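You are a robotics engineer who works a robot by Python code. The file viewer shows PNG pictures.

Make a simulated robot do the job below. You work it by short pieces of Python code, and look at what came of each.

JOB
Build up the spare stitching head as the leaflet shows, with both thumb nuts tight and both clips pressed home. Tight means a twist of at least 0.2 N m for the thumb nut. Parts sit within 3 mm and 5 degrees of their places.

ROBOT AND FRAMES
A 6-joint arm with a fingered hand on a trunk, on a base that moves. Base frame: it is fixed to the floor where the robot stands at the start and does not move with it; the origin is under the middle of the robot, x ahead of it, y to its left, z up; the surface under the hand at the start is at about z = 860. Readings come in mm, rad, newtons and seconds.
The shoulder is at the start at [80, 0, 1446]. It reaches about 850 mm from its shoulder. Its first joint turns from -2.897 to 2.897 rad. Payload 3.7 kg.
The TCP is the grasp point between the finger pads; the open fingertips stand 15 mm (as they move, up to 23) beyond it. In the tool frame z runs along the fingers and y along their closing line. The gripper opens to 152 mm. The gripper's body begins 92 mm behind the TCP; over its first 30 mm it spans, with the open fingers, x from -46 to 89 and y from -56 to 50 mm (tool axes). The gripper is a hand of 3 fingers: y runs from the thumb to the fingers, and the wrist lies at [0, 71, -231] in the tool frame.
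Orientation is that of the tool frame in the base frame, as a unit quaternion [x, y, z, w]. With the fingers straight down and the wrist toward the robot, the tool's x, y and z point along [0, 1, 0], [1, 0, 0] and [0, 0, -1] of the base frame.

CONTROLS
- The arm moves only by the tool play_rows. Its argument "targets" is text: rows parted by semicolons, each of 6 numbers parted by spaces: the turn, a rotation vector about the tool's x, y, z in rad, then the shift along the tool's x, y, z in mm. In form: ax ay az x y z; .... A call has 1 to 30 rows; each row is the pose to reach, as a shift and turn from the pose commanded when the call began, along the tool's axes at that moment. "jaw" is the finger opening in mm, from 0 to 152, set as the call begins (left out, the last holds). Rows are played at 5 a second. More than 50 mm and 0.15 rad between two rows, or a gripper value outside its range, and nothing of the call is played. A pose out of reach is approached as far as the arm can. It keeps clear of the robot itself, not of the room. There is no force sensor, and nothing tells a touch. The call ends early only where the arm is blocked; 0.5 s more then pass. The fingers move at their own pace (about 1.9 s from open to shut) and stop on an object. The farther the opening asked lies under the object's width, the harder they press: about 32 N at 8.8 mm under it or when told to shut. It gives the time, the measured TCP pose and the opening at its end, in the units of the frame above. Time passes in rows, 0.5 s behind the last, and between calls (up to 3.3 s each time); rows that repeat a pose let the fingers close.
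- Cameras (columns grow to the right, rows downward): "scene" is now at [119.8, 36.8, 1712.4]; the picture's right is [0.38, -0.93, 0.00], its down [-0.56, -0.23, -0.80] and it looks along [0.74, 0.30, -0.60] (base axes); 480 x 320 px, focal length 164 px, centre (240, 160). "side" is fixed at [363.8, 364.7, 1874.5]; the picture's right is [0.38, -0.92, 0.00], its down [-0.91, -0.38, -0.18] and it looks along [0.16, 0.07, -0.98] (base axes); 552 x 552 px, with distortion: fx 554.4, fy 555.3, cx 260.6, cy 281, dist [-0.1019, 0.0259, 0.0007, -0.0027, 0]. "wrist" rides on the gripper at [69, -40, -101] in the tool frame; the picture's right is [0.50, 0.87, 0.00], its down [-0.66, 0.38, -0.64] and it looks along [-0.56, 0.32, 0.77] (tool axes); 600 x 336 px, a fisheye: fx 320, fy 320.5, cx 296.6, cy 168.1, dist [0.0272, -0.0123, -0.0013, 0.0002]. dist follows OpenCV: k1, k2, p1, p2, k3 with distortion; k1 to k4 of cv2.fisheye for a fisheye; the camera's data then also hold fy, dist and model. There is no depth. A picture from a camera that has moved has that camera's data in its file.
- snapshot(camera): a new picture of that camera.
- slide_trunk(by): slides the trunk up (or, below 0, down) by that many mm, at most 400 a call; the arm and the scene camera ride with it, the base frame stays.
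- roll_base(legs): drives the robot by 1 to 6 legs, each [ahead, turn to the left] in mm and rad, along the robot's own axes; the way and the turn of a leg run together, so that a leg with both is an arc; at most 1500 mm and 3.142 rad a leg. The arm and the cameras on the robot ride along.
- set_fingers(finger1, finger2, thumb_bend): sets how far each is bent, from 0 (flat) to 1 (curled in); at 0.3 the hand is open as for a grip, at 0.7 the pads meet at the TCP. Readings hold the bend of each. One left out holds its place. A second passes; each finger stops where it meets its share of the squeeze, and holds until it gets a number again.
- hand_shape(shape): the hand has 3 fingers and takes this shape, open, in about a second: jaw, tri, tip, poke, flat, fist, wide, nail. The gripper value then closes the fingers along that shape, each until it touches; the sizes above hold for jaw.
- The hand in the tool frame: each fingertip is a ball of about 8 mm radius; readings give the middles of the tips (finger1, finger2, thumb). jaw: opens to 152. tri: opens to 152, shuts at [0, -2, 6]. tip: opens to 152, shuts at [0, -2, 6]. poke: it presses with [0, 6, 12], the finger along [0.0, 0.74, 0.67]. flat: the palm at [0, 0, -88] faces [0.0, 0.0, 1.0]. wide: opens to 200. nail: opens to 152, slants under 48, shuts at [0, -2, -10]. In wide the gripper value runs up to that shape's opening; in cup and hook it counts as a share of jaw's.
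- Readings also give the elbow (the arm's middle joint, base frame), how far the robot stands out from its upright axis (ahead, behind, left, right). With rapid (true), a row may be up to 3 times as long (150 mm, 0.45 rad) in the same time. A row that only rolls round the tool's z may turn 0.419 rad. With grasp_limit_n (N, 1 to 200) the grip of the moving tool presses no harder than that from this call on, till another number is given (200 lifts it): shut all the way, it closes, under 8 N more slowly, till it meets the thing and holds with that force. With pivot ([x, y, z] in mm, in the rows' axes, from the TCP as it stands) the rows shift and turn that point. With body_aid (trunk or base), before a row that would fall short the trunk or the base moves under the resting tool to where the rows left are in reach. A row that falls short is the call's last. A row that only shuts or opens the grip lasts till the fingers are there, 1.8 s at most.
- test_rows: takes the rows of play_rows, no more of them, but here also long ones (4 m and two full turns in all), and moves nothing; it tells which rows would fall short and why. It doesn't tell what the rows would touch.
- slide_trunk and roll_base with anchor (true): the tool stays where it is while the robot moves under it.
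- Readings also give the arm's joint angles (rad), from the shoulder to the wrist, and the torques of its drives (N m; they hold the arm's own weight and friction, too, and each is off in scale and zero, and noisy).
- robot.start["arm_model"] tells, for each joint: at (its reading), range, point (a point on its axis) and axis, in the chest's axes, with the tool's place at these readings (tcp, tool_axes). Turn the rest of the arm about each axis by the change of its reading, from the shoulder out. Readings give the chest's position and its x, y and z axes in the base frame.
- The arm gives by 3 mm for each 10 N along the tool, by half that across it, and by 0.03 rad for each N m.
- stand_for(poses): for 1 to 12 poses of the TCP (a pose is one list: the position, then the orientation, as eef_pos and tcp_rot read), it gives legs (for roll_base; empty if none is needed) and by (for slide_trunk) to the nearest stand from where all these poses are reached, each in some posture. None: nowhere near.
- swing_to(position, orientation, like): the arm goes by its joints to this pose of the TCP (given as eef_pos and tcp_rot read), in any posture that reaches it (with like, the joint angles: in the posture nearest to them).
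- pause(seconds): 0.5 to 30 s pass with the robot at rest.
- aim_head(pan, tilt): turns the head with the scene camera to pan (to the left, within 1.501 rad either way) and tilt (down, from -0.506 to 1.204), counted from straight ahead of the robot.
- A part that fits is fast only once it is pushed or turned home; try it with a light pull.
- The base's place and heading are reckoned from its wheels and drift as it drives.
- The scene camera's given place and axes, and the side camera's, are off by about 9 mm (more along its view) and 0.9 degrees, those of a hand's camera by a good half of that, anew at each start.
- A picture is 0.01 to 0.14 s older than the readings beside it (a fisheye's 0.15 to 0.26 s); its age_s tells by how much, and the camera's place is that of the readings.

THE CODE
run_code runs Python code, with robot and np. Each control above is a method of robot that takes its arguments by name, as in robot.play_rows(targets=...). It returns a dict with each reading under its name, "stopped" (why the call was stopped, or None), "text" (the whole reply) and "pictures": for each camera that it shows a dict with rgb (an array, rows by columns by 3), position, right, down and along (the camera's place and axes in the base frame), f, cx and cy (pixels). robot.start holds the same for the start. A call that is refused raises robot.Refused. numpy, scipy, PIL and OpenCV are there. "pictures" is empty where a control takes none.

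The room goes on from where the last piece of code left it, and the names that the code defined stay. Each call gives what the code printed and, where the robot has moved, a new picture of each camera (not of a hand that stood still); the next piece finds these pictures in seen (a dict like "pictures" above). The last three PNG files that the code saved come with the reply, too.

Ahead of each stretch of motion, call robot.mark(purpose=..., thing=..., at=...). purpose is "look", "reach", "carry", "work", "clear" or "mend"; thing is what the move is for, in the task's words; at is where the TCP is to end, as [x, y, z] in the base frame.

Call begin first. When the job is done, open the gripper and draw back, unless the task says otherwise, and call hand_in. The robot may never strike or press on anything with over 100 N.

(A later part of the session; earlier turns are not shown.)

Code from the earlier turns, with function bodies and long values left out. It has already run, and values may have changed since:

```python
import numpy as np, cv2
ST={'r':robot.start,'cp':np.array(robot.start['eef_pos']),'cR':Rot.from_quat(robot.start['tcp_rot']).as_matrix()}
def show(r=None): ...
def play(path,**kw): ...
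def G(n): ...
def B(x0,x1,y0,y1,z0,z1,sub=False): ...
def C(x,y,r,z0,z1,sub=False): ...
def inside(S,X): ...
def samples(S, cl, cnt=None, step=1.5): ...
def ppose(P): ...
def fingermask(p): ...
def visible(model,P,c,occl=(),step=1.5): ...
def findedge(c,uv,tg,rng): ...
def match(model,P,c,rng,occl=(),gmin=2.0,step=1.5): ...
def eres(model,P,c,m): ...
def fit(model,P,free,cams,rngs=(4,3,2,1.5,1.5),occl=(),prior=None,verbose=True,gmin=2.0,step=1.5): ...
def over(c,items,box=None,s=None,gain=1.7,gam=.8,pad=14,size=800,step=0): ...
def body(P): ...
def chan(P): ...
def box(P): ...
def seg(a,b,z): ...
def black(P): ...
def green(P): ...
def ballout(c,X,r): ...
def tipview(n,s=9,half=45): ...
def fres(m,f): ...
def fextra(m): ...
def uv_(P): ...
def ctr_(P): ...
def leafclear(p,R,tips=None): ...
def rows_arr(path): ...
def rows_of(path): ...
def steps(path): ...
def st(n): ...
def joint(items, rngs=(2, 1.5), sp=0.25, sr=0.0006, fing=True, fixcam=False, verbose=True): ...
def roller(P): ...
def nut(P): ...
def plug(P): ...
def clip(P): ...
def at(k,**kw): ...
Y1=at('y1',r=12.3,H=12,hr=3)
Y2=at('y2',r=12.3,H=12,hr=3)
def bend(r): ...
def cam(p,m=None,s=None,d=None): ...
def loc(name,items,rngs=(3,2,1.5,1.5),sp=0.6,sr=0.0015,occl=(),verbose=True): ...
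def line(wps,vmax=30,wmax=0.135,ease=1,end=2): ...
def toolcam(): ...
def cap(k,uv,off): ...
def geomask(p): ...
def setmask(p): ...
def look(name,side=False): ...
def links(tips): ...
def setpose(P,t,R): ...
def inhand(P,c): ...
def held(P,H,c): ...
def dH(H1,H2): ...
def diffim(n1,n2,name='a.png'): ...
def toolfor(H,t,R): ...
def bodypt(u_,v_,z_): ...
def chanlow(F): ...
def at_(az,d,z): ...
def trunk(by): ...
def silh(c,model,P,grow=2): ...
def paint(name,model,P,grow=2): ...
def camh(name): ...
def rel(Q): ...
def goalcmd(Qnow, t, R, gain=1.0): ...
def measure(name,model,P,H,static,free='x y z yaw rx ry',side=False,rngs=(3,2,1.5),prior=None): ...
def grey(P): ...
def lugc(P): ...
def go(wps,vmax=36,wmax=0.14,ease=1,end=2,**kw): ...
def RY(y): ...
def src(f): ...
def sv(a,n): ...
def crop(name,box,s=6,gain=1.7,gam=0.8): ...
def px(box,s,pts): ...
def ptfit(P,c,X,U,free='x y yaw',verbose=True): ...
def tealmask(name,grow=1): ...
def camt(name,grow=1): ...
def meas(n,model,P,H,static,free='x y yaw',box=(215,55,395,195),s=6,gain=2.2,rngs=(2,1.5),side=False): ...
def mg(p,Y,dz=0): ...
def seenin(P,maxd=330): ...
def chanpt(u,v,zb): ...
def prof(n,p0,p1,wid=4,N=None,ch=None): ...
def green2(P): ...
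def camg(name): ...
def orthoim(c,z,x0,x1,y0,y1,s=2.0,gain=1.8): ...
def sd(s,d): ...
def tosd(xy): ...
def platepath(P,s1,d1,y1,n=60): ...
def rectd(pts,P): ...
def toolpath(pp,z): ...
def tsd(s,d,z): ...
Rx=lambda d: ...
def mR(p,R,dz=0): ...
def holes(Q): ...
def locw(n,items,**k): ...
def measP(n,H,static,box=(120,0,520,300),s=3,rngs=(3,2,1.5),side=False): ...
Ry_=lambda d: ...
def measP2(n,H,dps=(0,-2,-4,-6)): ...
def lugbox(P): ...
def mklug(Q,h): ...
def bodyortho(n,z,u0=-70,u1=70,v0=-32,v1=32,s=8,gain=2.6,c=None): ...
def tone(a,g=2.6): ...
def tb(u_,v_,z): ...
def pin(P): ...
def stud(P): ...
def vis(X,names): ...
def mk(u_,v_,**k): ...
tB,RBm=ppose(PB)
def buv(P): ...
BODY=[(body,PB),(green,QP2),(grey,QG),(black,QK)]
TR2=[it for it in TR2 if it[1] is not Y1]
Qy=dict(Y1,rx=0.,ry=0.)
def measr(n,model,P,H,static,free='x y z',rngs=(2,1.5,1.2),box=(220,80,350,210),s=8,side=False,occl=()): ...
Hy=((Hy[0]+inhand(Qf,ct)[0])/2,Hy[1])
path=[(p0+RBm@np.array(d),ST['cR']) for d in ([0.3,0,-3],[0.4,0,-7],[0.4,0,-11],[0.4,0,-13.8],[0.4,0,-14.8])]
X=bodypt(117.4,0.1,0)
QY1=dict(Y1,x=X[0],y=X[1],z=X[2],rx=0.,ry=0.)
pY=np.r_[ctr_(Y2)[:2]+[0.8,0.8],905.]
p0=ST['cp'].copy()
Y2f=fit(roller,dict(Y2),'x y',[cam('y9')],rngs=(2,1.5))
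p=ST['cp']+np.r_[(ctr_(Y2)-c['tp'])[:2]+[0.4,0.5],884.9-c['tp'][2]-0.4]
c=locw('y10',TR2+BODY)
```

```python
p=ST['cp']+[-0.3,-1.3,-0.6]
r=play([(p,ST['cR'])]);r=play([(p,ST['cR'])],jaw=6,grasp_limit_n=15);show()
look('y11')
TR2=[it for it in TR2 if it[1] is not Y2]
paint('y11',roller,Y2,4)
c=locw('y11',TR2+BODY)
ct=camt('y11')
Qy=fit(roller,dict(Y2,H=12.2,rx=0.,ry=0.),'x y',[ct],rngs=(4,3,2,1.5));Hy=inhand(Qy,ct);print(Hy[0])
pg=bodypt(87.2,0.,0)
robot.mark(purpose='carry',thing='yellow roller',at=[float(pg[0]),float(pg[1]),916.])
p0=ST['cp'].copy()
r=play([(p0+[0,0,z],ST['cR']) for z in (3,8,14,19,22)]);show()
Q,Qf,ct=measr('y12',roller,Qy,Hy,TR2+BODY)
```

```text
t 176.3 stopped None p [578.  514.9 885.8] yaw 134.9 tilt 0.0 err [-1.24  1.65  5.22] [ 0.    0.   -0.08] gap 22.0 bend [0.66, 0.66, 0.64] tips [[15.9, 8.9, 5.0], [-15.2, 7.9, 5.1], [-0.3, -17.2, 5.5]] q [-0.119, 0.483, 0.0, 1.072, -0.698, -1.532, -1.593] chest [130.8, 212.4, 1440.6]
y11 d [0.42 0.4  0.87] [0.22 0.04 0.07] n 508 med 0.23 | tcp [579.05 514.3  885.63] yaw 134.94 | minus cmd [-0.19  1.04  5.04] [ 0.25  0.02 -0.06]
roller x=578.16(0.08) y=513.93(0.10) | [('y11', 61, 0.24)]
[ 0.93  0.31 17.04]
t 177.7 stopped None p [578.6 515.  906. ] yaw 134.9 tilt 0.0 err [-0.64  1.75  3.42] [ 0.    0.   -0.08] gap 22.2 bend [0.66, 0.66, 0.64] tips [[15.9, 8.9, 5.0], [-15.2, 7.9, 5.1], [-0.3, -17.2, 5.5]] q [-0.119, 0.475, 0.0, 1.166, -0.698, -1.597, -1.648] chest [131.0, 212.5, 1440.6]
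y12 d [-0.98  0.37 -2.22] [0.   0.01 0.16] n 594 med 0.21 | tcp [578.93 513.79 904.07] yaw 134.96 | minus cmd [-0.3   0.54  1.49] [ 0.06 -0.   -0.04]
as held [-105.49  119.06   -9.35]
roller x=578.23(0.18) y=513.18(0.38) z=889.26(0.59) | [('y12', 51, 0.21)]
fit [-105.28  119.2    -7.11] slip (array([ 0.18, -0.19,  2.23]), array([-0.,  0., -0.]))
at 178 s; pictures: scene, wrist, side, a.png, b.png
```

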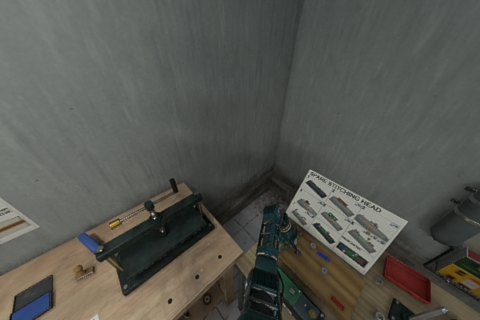

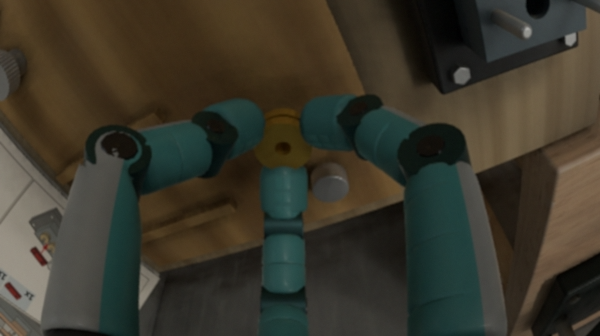

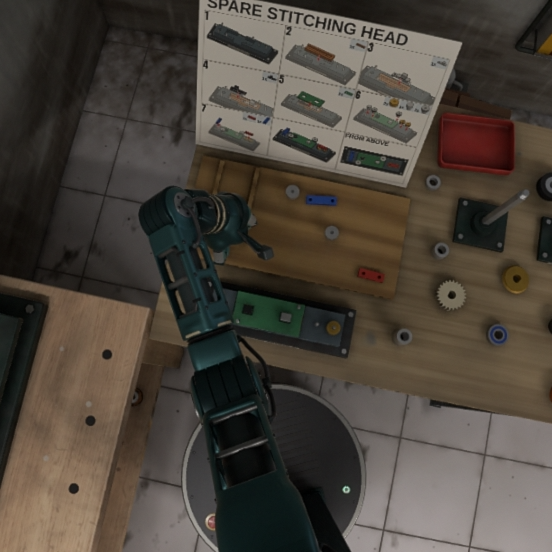

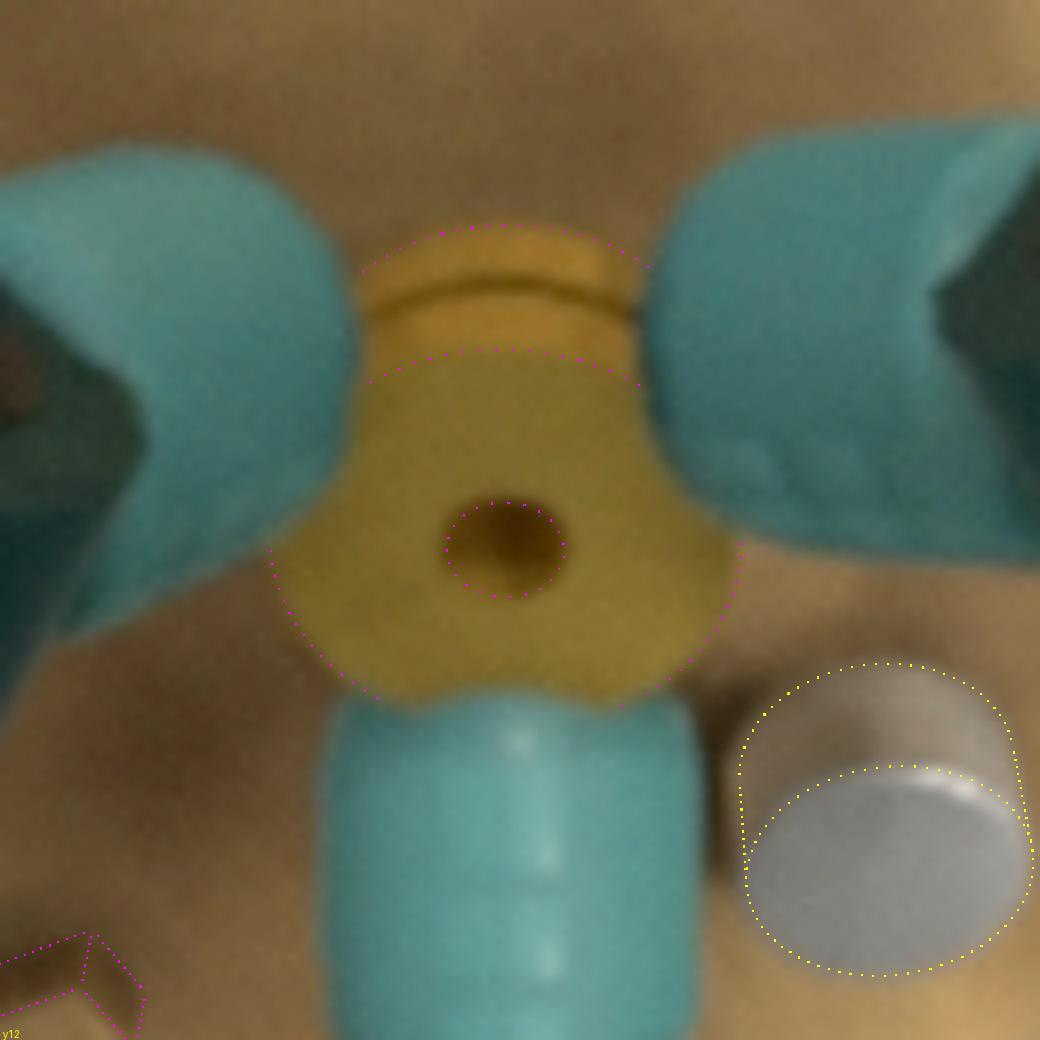

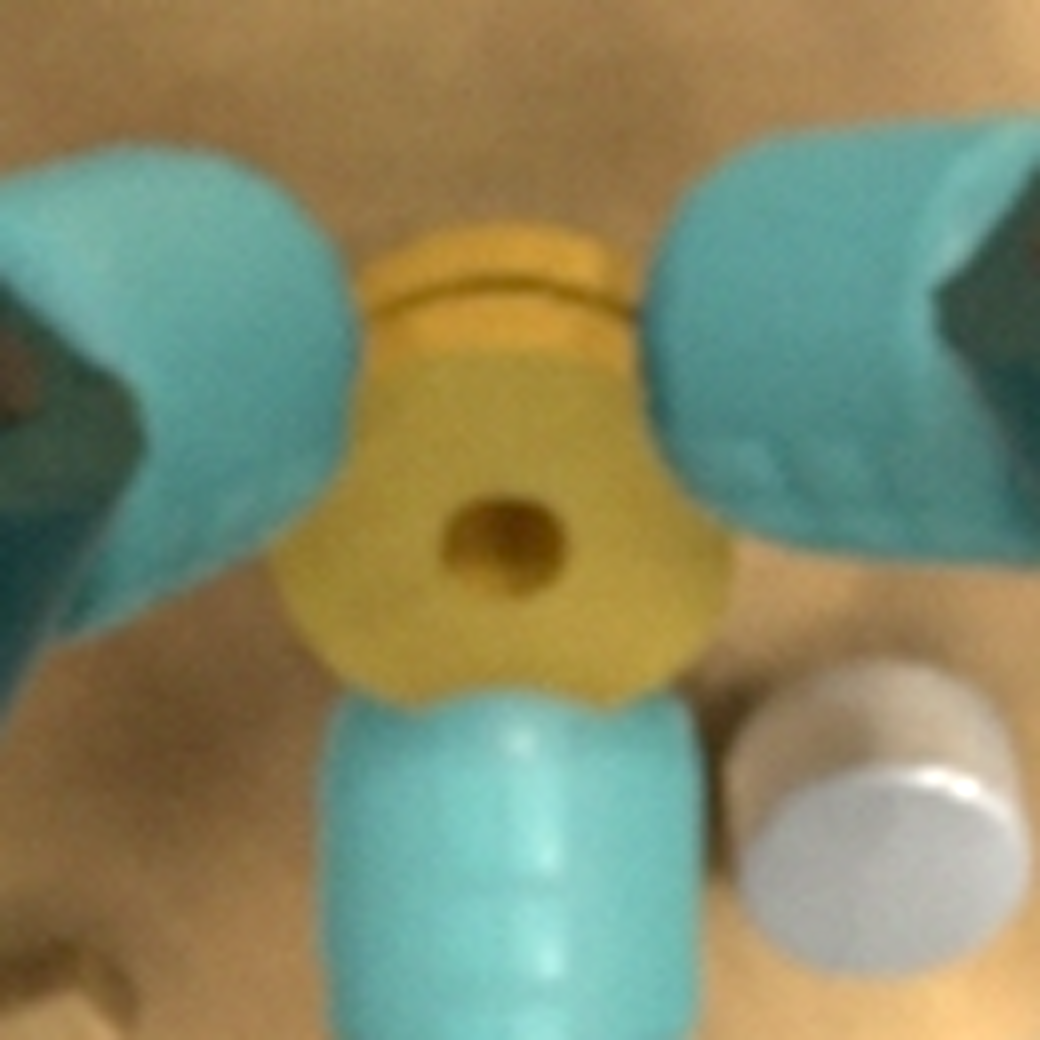

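```python
Hy=(np.array([0.3,0.4,15.3]),Hy[1])
Qf=fit(roller,held(Qy,Hy,ct),'x y',[ct],rngs=(2,1.5,1.2));Hy=inhand(Qf,ct);print(Hy[0])
Rg=RY(160.5);pt=bodypt(87.2,0.,30)-Rg@Hy[0]-np.array([-1.0,0.8,4.0])
p0=ST['cp'].copy()
r=go([(p0+(pt-p0)*0.05+[0,0,16],RY(136)),(np.r_[(p0+(pt-p0)*0.3)[:2],945],RY(144)),(np.r_[(p0+(pt-p0)*0.88)[:2],947],Rg),(pt,Rg)],vmax=34,ease=1,end=3)
Q,Qf,ct=measr('y13',roller,Qy,Hy,BODY+TR2,box=(200,20,380,200),s=6,free='x y')
```

```text
roller x=578.39(0.11) y=513.48(0.10) | [('y12', 52, 0.28)]
[ 0.62  0.16 15.3 ]
t 180.2 stopped None p [496.4 304.2 943.4] yaw 160.3 tilt 0.2 err [-1.12  2.29  5.72] [ 0.16 -0.03 -0.2 ] gap 22.0 bend [0.66, 0.66, 0.64] tips [[15.9, 8.9, 5.0], [-15.2, 7.9, 5.1], [-0.3, -17.2, 5.5]] q [0.34, -0.131, 0.0, 2.126, -0.389, -1.41, -2.569] chest [130.9, 212.3, 1440.6]
y13 d [-0.6  -0.97  0.56] [-0.11  0.2  -0.04] n 1259 med 0.27 | tcp [496.26 303.26 943.11] yaw 160.32 | minus cmd [-1.26  1.36  5.43] [ 0.07  0.17 -0.18]
as held [86.58 -0.19 31.43]
roller x=496.01(0.10) y=302.69(0.11) | [('y13', 48, 0.3)]
fit [86.66 -0.06 31.43] slip (array([ 0.11, -0.12, -0.  ]), array([-0., -0.,  0.]))
at 180 s; pictures: scene, wrist, side, a.png, b.png
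```

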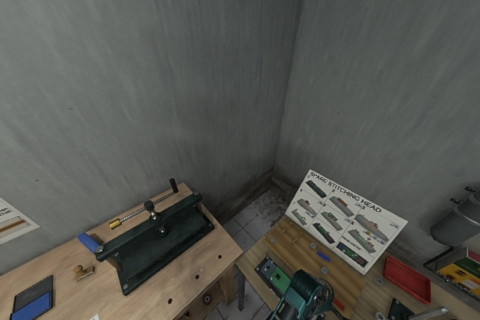

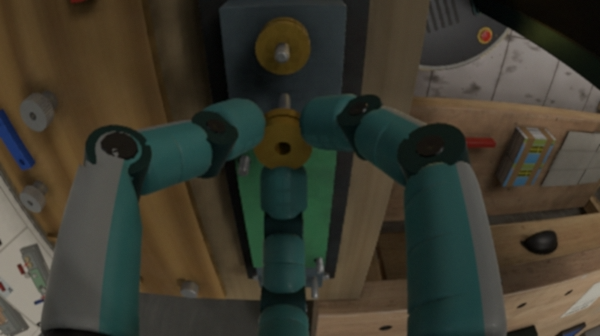

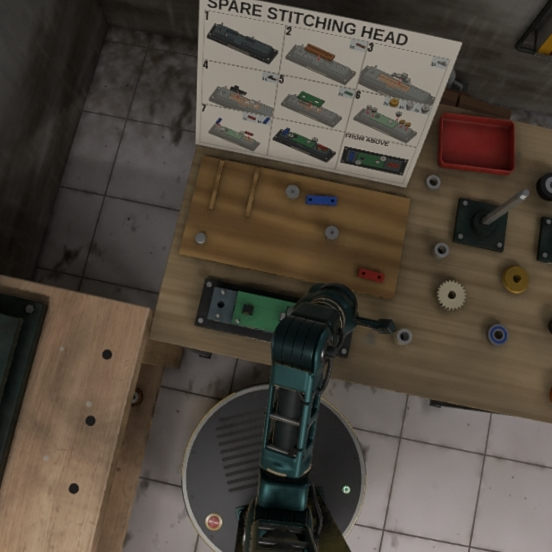

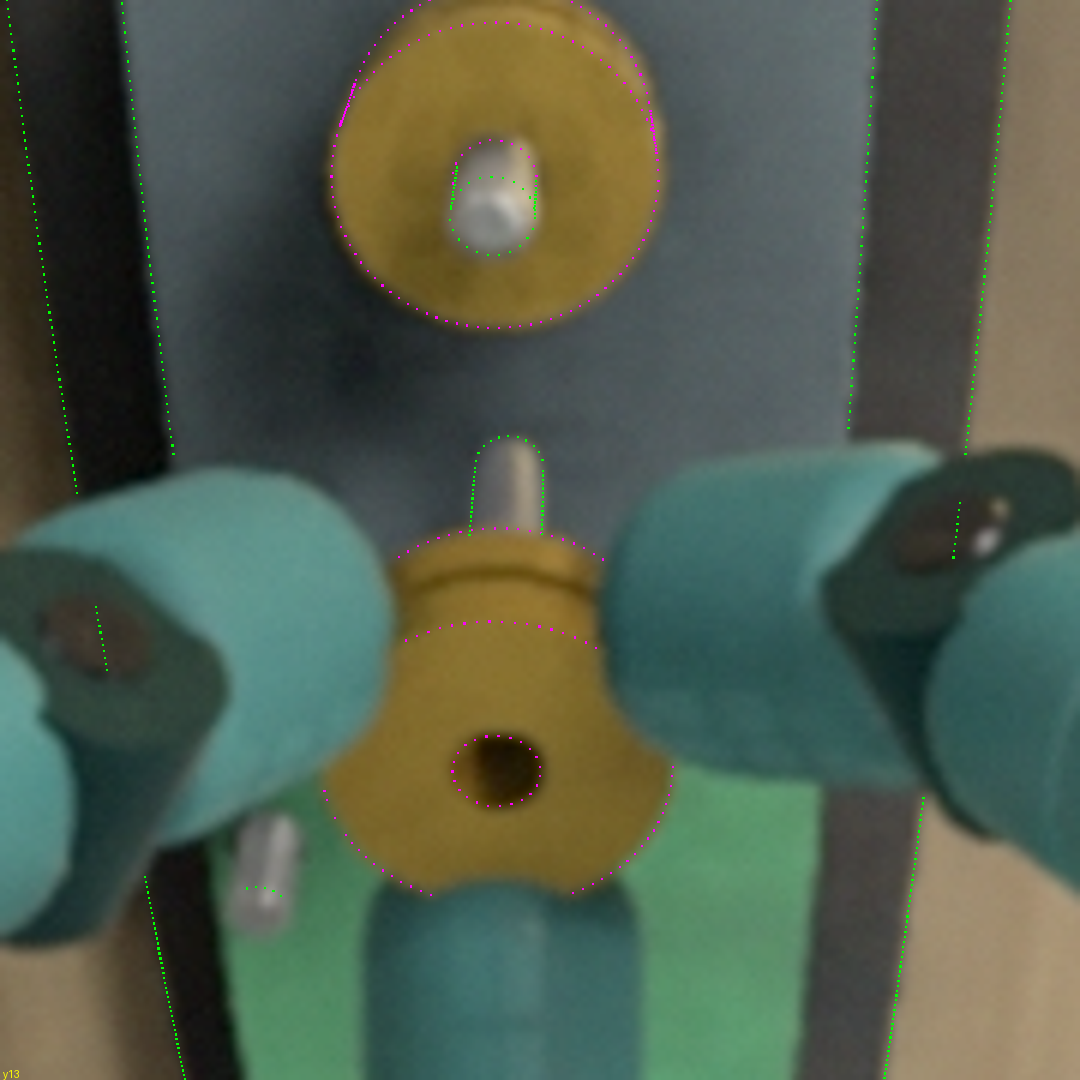

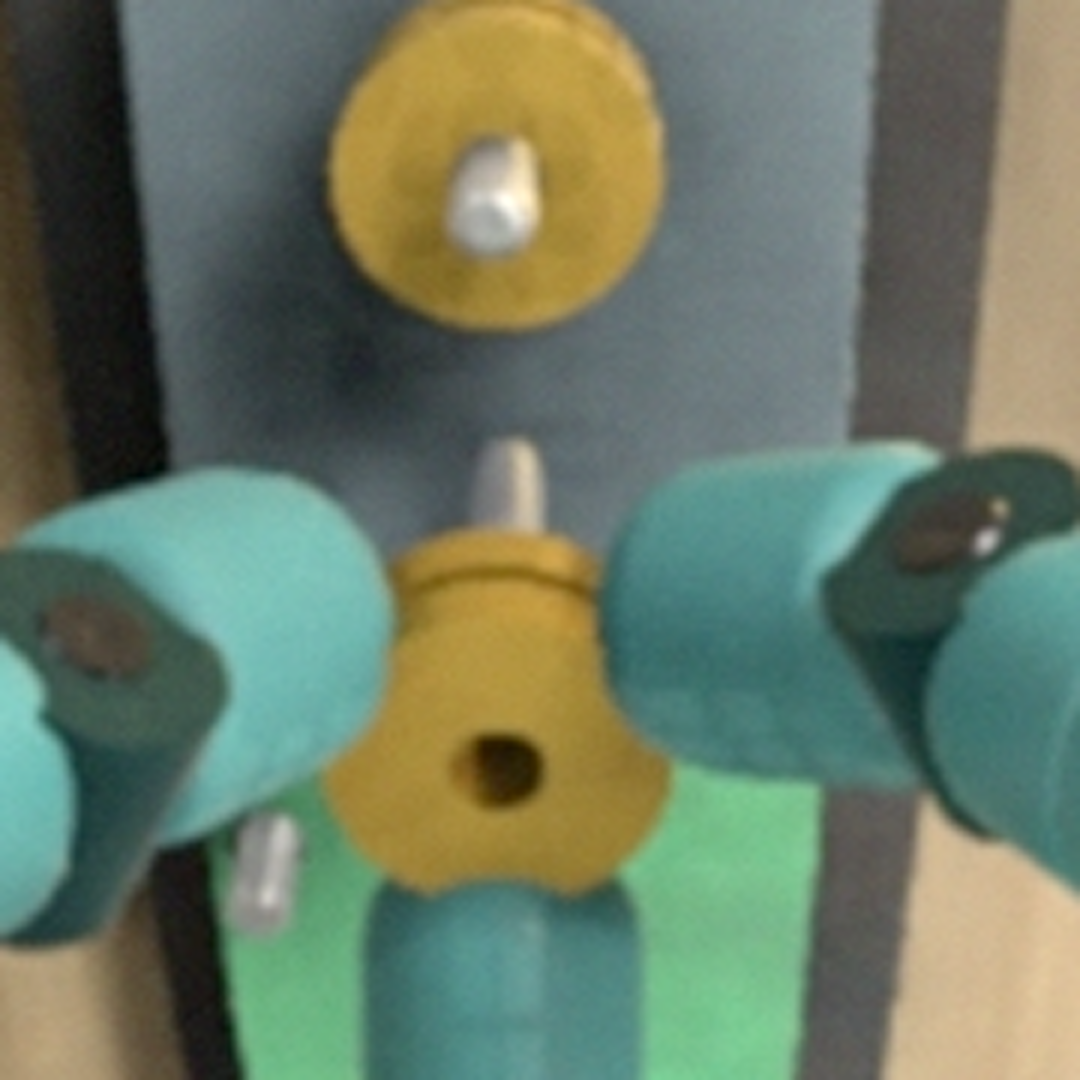

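```python
d=np.array([87.2,0.0,23.8])-rel(Qf)[0]
p=ST['cp']+RBm@d;p0=ST['cp'].copy()
r=play([(p0+(p-p0)*s,ST['cR']) for s in (0.45,0.85,1.0)]);show()
Q,Qf,ct=measr('y14',roller,Qy,Hy,BODY+TR2,box=(200,20,380,200),s=6,free='x y')
```

```text
t 181.3 stopped None p [495.5 301.8 933.9] yaw 160.3 tilt 0.2 err [-2.18  0.41  3.86] [ 0.16 -0.03 -0.2 ] gap 22.3 bend [0.66, 0.66, 0.64] tips [[15.9, 8.9, 5.0], [-15.2, 7.9, 5.1], [-0.3, -17.2, 5.5]] q [0.347, -0.138, 0.0, 2.101, -0.387, -1.379, -2.564] chest [130.9, 212.4, 1440.6]
y14 d [-0.23 -0.17  0.33] [-0.02  0.11  0.01] n 1313 med 0.30 | tcp [496.64 301.37 934.76] yaw 160.28 | minus cmd [-1.04 -0.02  4.72] [-0.02  0.21 -0.22]
as held [88.53 -0.19 23.09]
roller x=496.35(0.10) y=300.80(0.10) | [('y14', 48, 0.25)]
fit [88.59 -0.07 23.09] slip (array([ 0.1 , -0.09,  0.  ]), array([-0.,  0., -0.]))
at 181 s; pictures: scene, wrist, side, a.png, b.png
```

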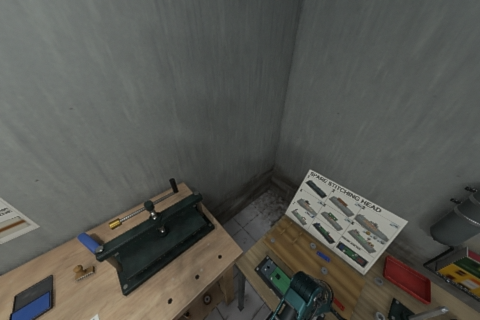

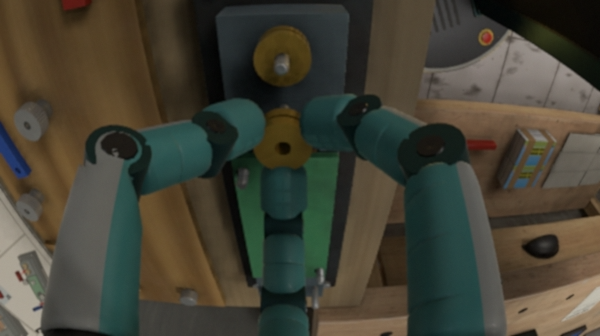

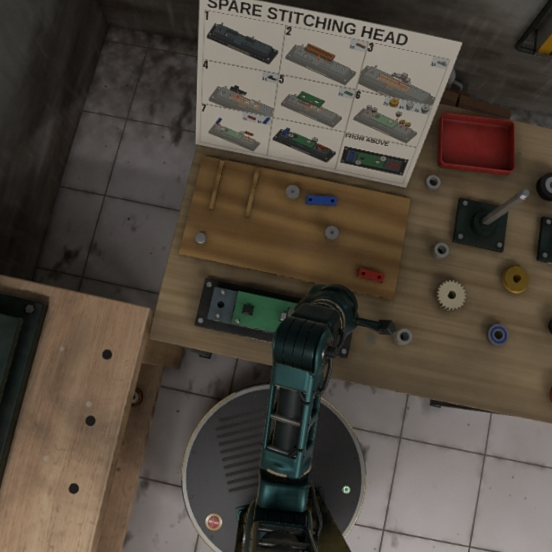

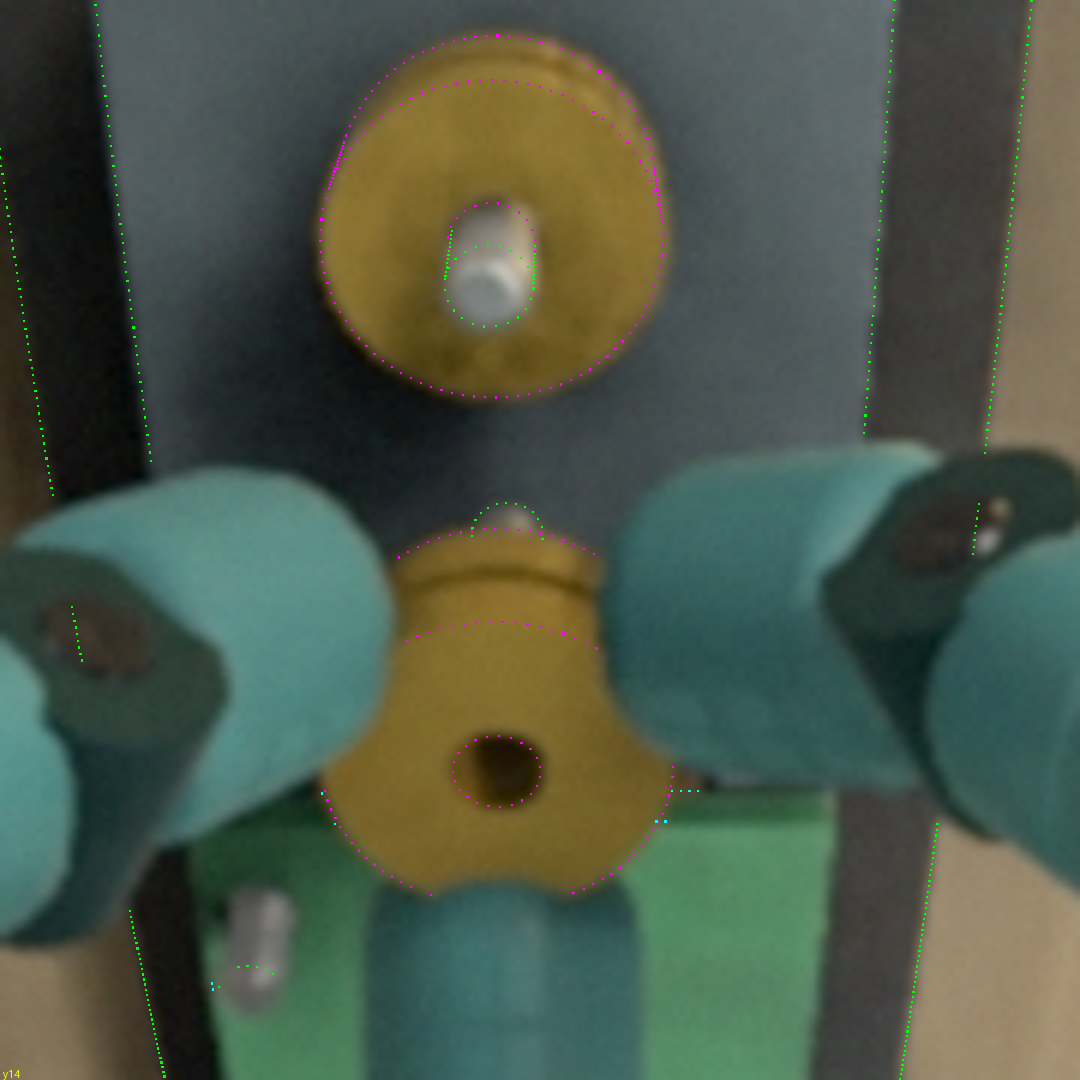

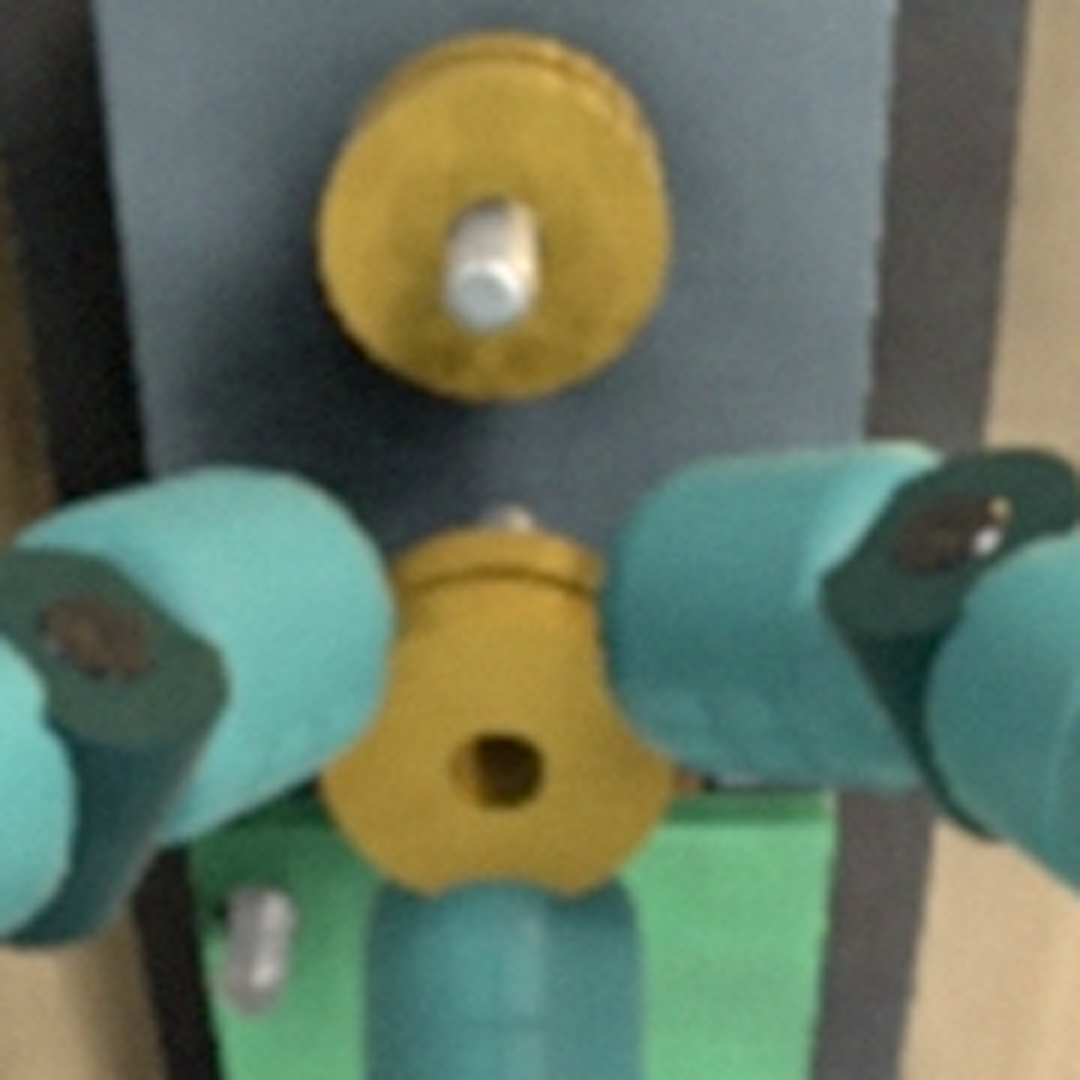

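```python
p0=ST['cp'].copy()
path=[(p0+RBm@np.array(d),ST['cR']) for d in ([-0.8,0.0,-0.3],[-0.8,0.0,-1.0])]
r=play(path);show()
Q,Qf,ct=measr('y15',roller,Qy,Hy,BODY+TR2,box=(200,20,380,200),s=6,free='x y')
```

```text
t 182.2 stopped None p [496.9 302.5 933.6] yaw 160.3 tilt 0.2 err [-0.63  0.32  4.56] [ 0.16 -0.03 -0.2 ] gap 22.2 bend [0.66, 0.66, 0.64] tips [[15.9, 8.9, 5.0], [-15.2, 7.9, 5.1], [-0.3, -17.2, 5.5]] q [0.344, -0.138, 0.0, 2.096, -0.391, -1.375, -2.559] chest [130.9, 212.4, 1440.6]
y15 d [-0.83 -0.13  0.03] [-0.19  0.21  0.15] n 1272 med 0.28 | tcp [496.36 302.34 933.55] yaw 160.28 | minus cmd [-1.17  0.16  4.51] [-0.02  0.18 -0.22]
as held [87.53 -0.27 21.88]
roller x=496.09(0.11) y=301.77(0.09) | [('y15', 50, 0.25)]
fit [87.58 -0.15 21.88] slip (array([ 0.1 , -0.08, -0.  ]), array([-0.,  0.,  0.]))
at 182 s; pictures: scene, wrist, side, a.png, b.png
```

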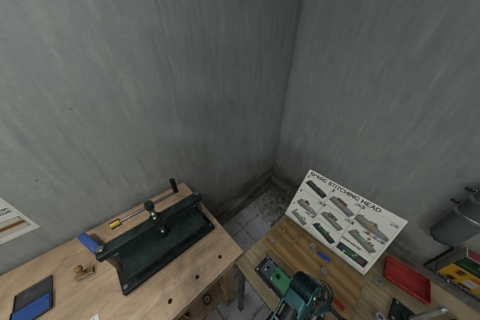

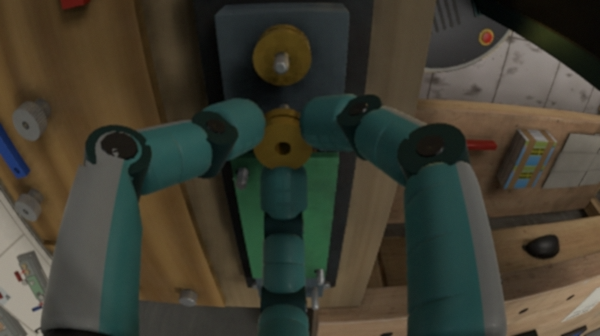

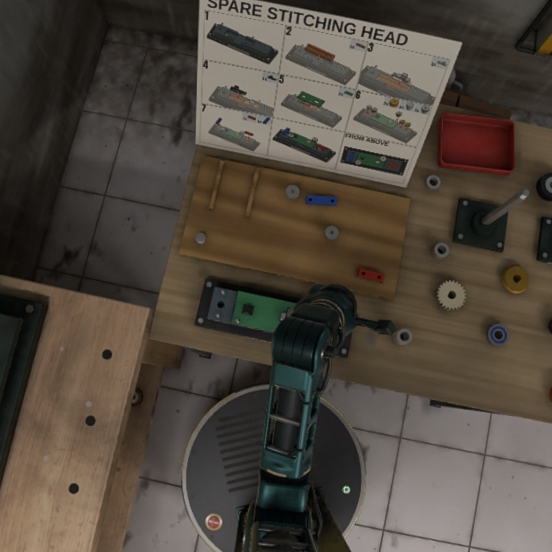

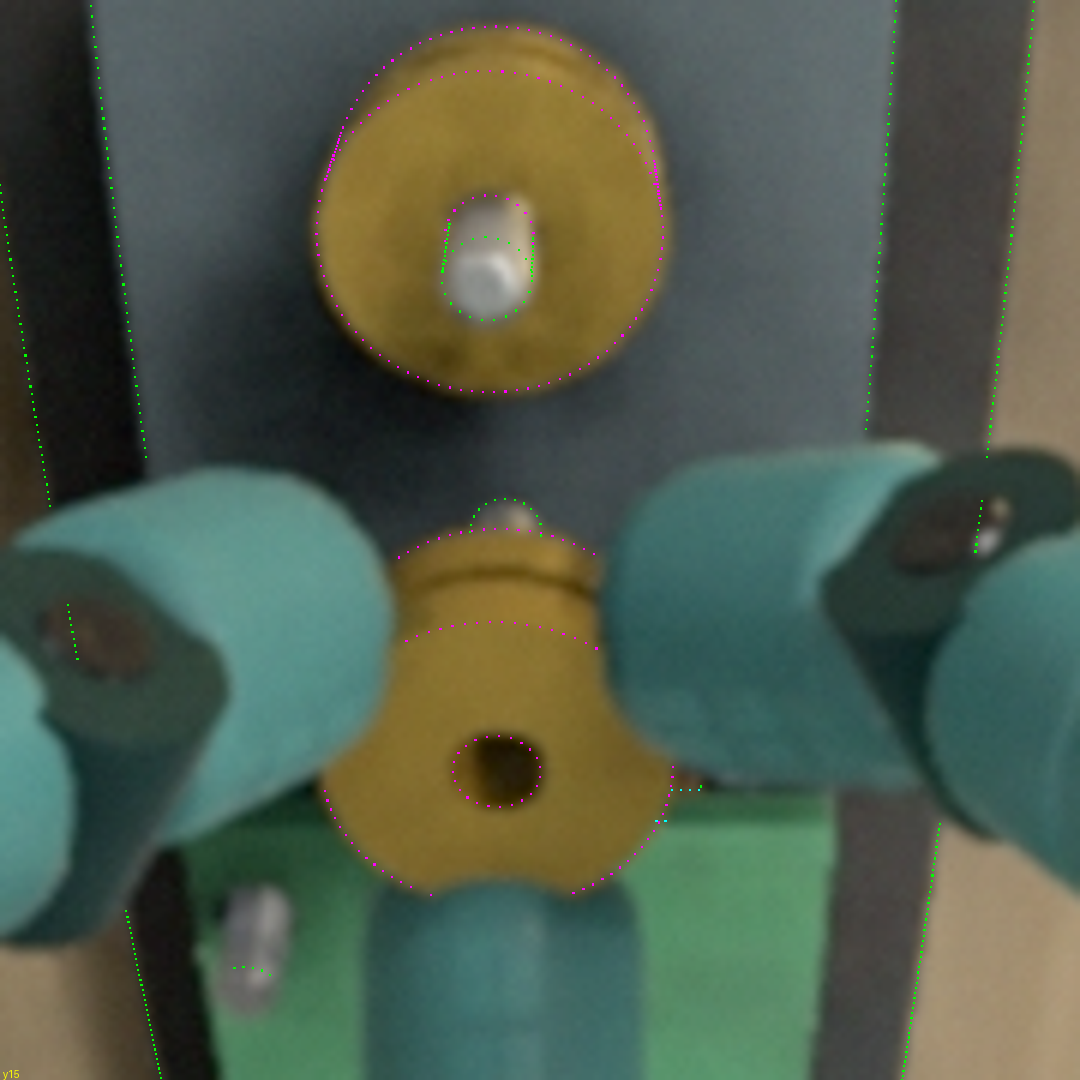

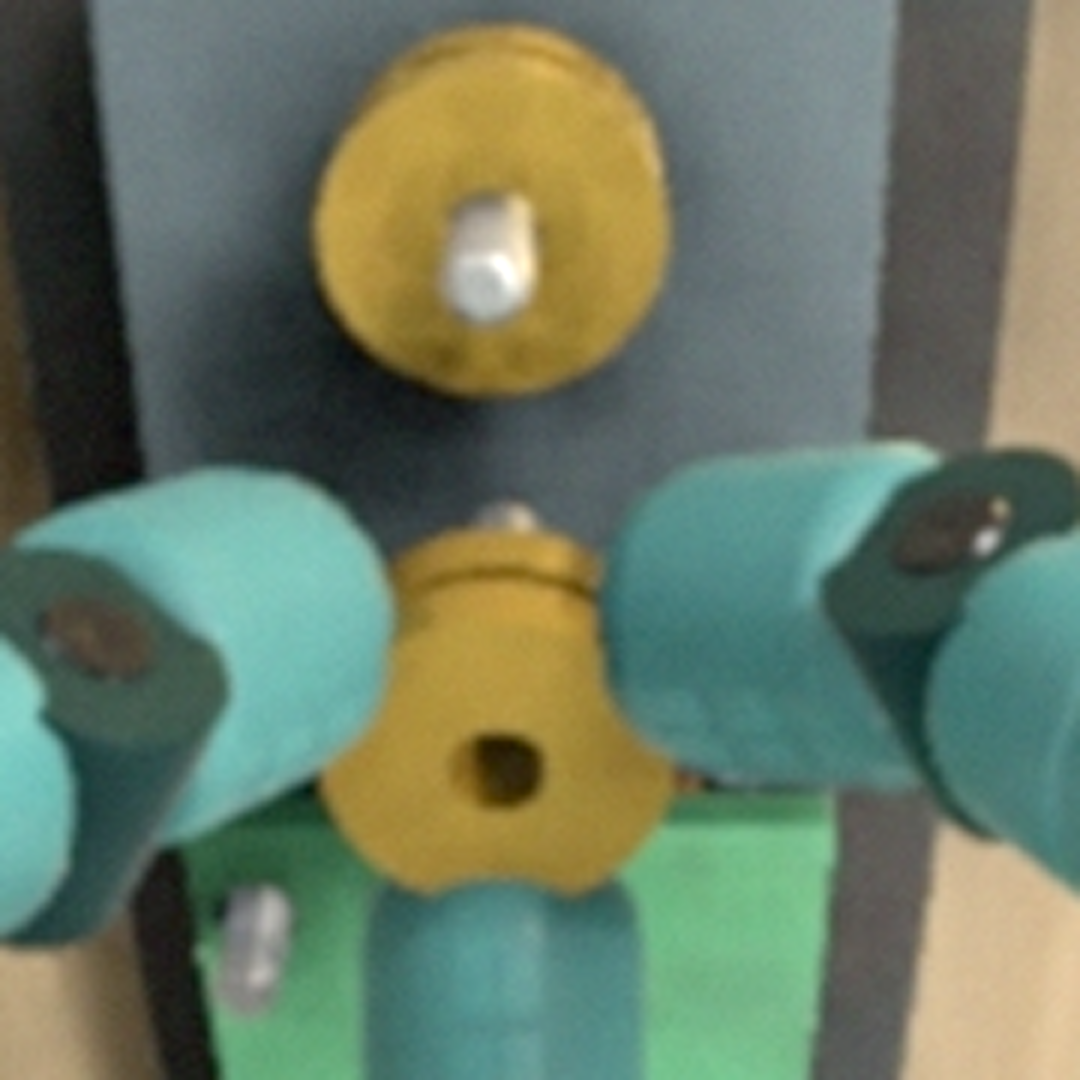

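```python
p0=ST['cp'].copy()
path=[(p0+RBm@np.array([-0.2,0.1,z]),ST['cR']) for z in (-1.5,-3.5,-6.5,-10,-13.5,-15.4,-16)]
r=play(path);show()
Q,Qf,ct=measr('y16',roller,Qy,Hy,BODY+TR2,box=(200,20,380,200),s=6,free='x y')
```

```text
t 184.1 stopped None p [495.5 303.2 917.1] yaw 160.3 tilt 0.2 err [-2.09  0.81  4.06] [ 0.16 -0.03 -0.2 ] gap 22.2 bend [0.66, 0.66, 0.64] tips [[15.9, 8.9, 5.0], [-15.2, 7.9, 5.1], [-0.3, -17.2, 5.5]] q [0.344, -0.148, 0.0, 2.044, -0.396, -1.318, -2.534] chest [130.9, 212.4, 1440.6]
y16 d [-0.74  1.19  1.24] [-0.    0.15  0.02] n 1304 med 0.32 | tcp [496.59 302.34 917.37] yaw 160.29 | minus cmd [-1.01 -0.05  4.33] [ 0.    0.21 -0.21]
as held [87.56 -0.06  5.7 ]
roller x=496.40(0.12) y=301.75(0.10) | [('y16', 50, 0.34)]
fit [87.66  0.14  5.7 ] slip (array([ 0.17, -0.15,  0.  ]), array([ 0.,  0., -0.]))
at 184 s; pictures: scene, wrist, side, a.png, b.png
```

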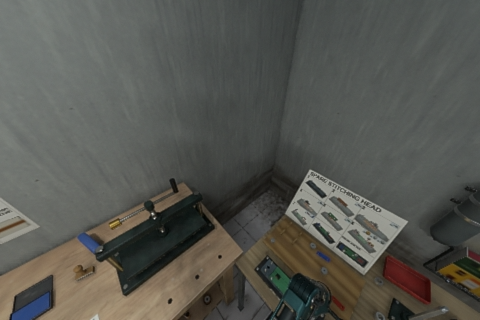

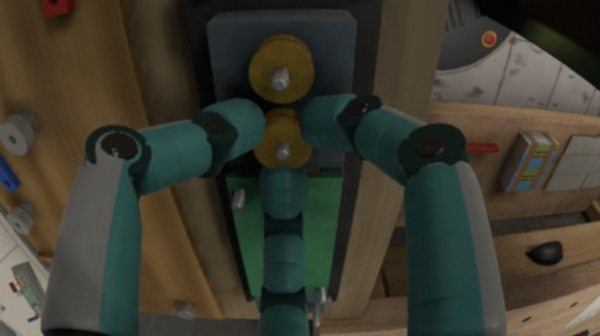

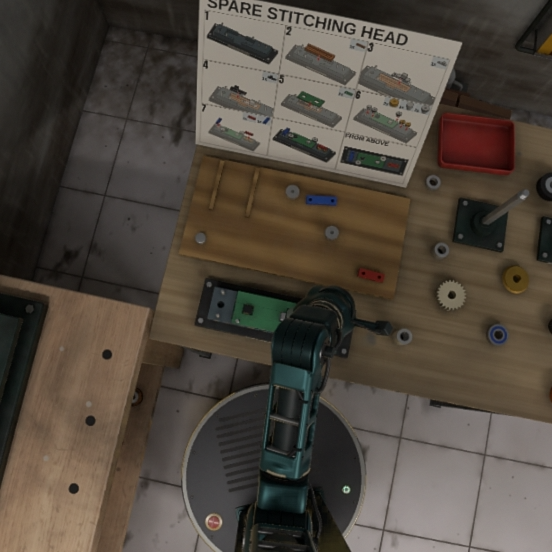

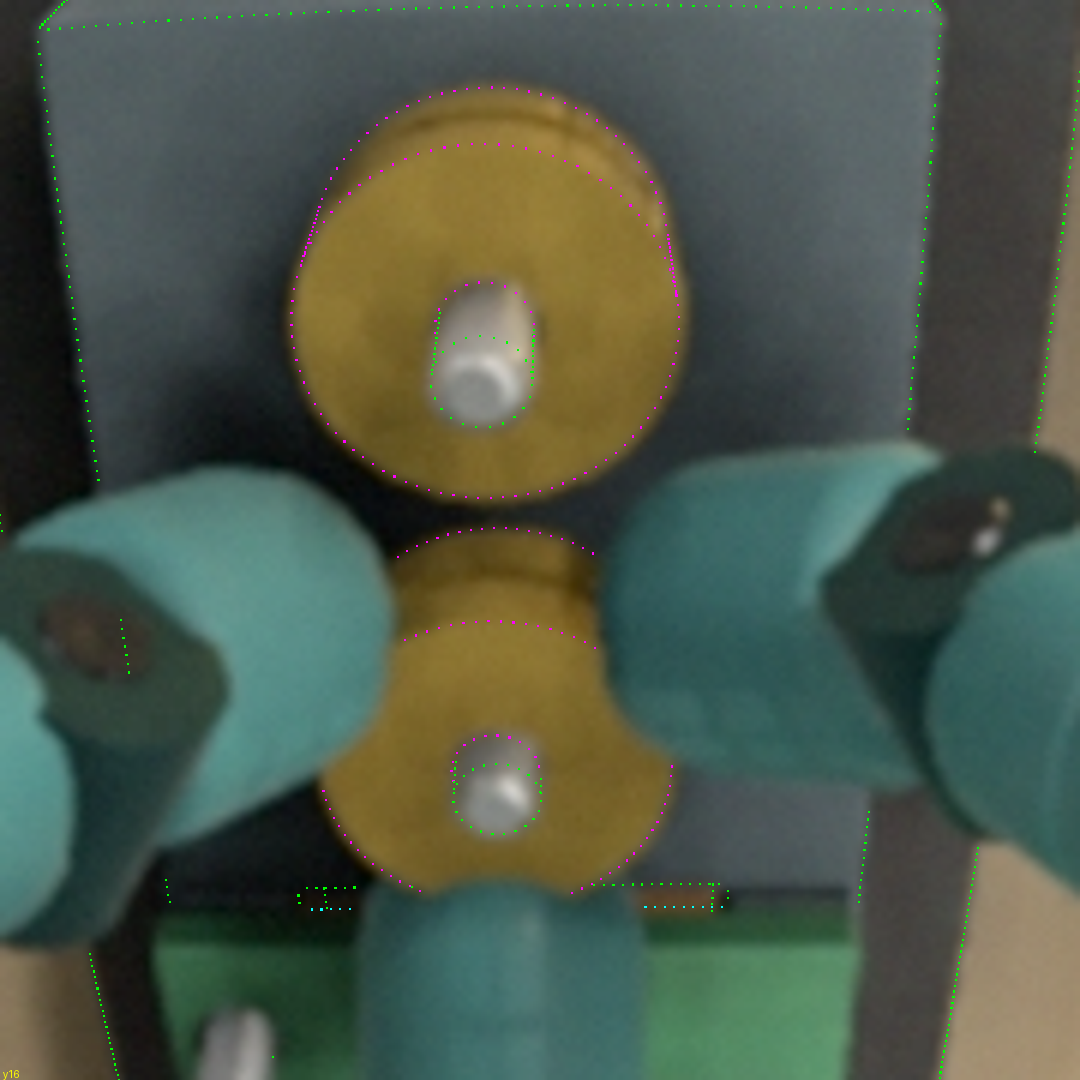

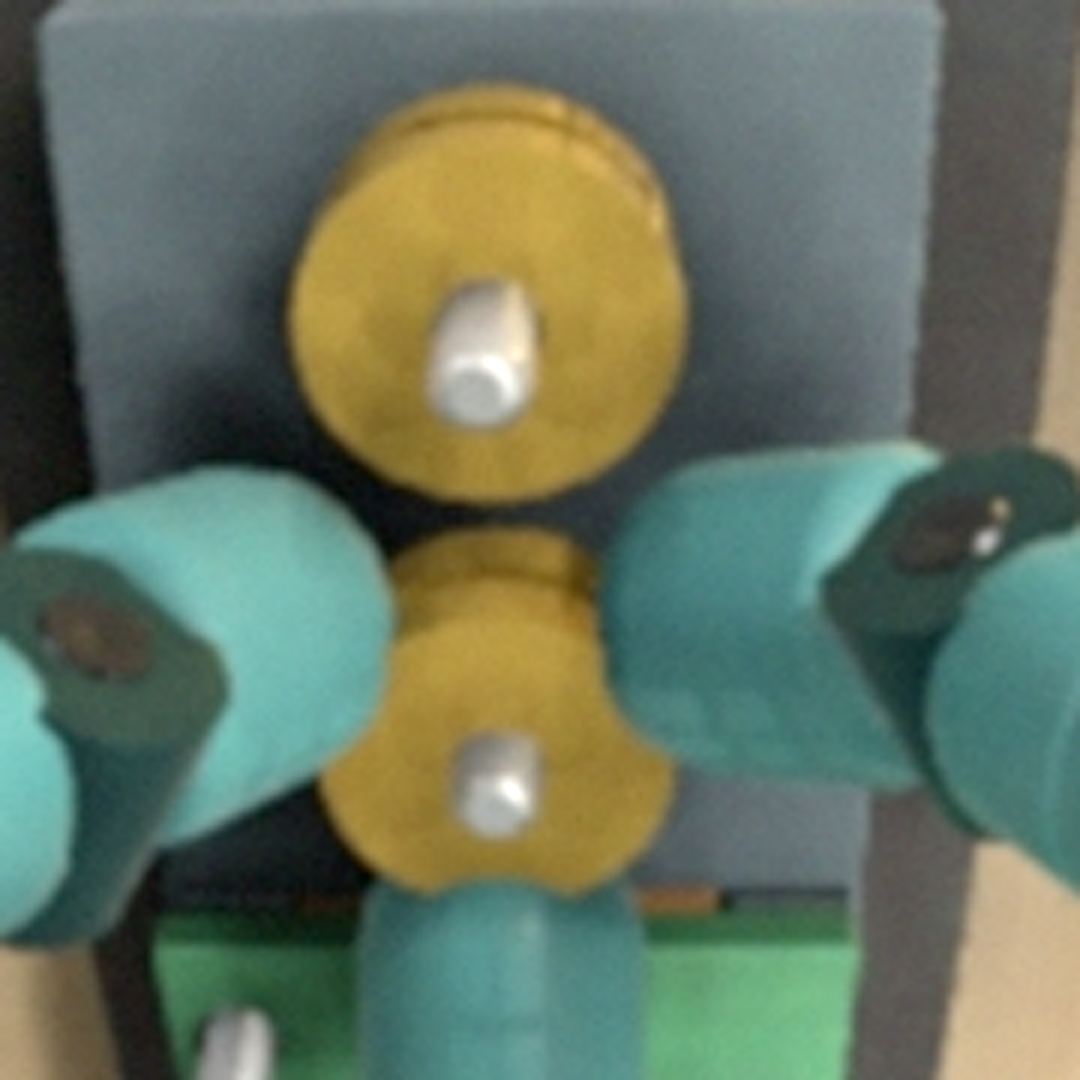

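```python
X=bodypt(87.3,0.0,0);QY2=dict(Y1,x=X[0],y=X[1],z=X[2],rx=0.,ry=0.);BODY.append((roller,QY2))
p0=ST['cp'].copy()
robot.mark(purpose='clear',thing='yellow roller',at=[float(p0[0]),float(p0[1]),941.])
r=play([(p0+[0,0,z],ST['cR']) for z in (0.5,1,5,15,24,28)],jaw=29);show()
look('y17');c=locw('y17',TR2+BODY)
for q in (QY1,QY2):
    qq=fit(roller,dict(q),'z',[camt('y17')],rngs=(3,2,1.5));print(rel(qq)[0])
sv(over(camt('y17'),BODY,box=(200,20,380,200),s=6),'a.png')
```

```text
t 186.4 stopped None p [496.4 302.7 946.6] yaw 160.3 tilt 0.2 err [-1.19  0.31  5.56] [ 0.16 -0.03 -0.2 ] gap 29.7 bend [0.63, 0.63, 0.62] tips [[18.5, 10.5, 6.6], [-18.8, 11.6, 6.1], [0.0, -23.7, 6.2]] q [0.346, -0.127, 0.0, 2.135, -0.387, -1.421, -2.578] chest [130.9, 212.4, 1440.6]
y17 d [ 0.14 -0.64 -0.48] [-0.01  0.11 -0.02] n 1480 med 0.26 | tcp [496.43 302.09 945.2 ] yaw 160.28 | minus cmd [-1.16 -0.31  4.15] [-0.02  0.06 -0.22]
roller z=895.99(0.25) | [('y17', 96, 0.39)]
[117.4    0.1   -0.39]
roller z=896.97(0.18) | [('y17', 99, 0.35)]
[87.3   0.    0.59]
at 186 s; pictures: scene, wrist, side, a.png
```

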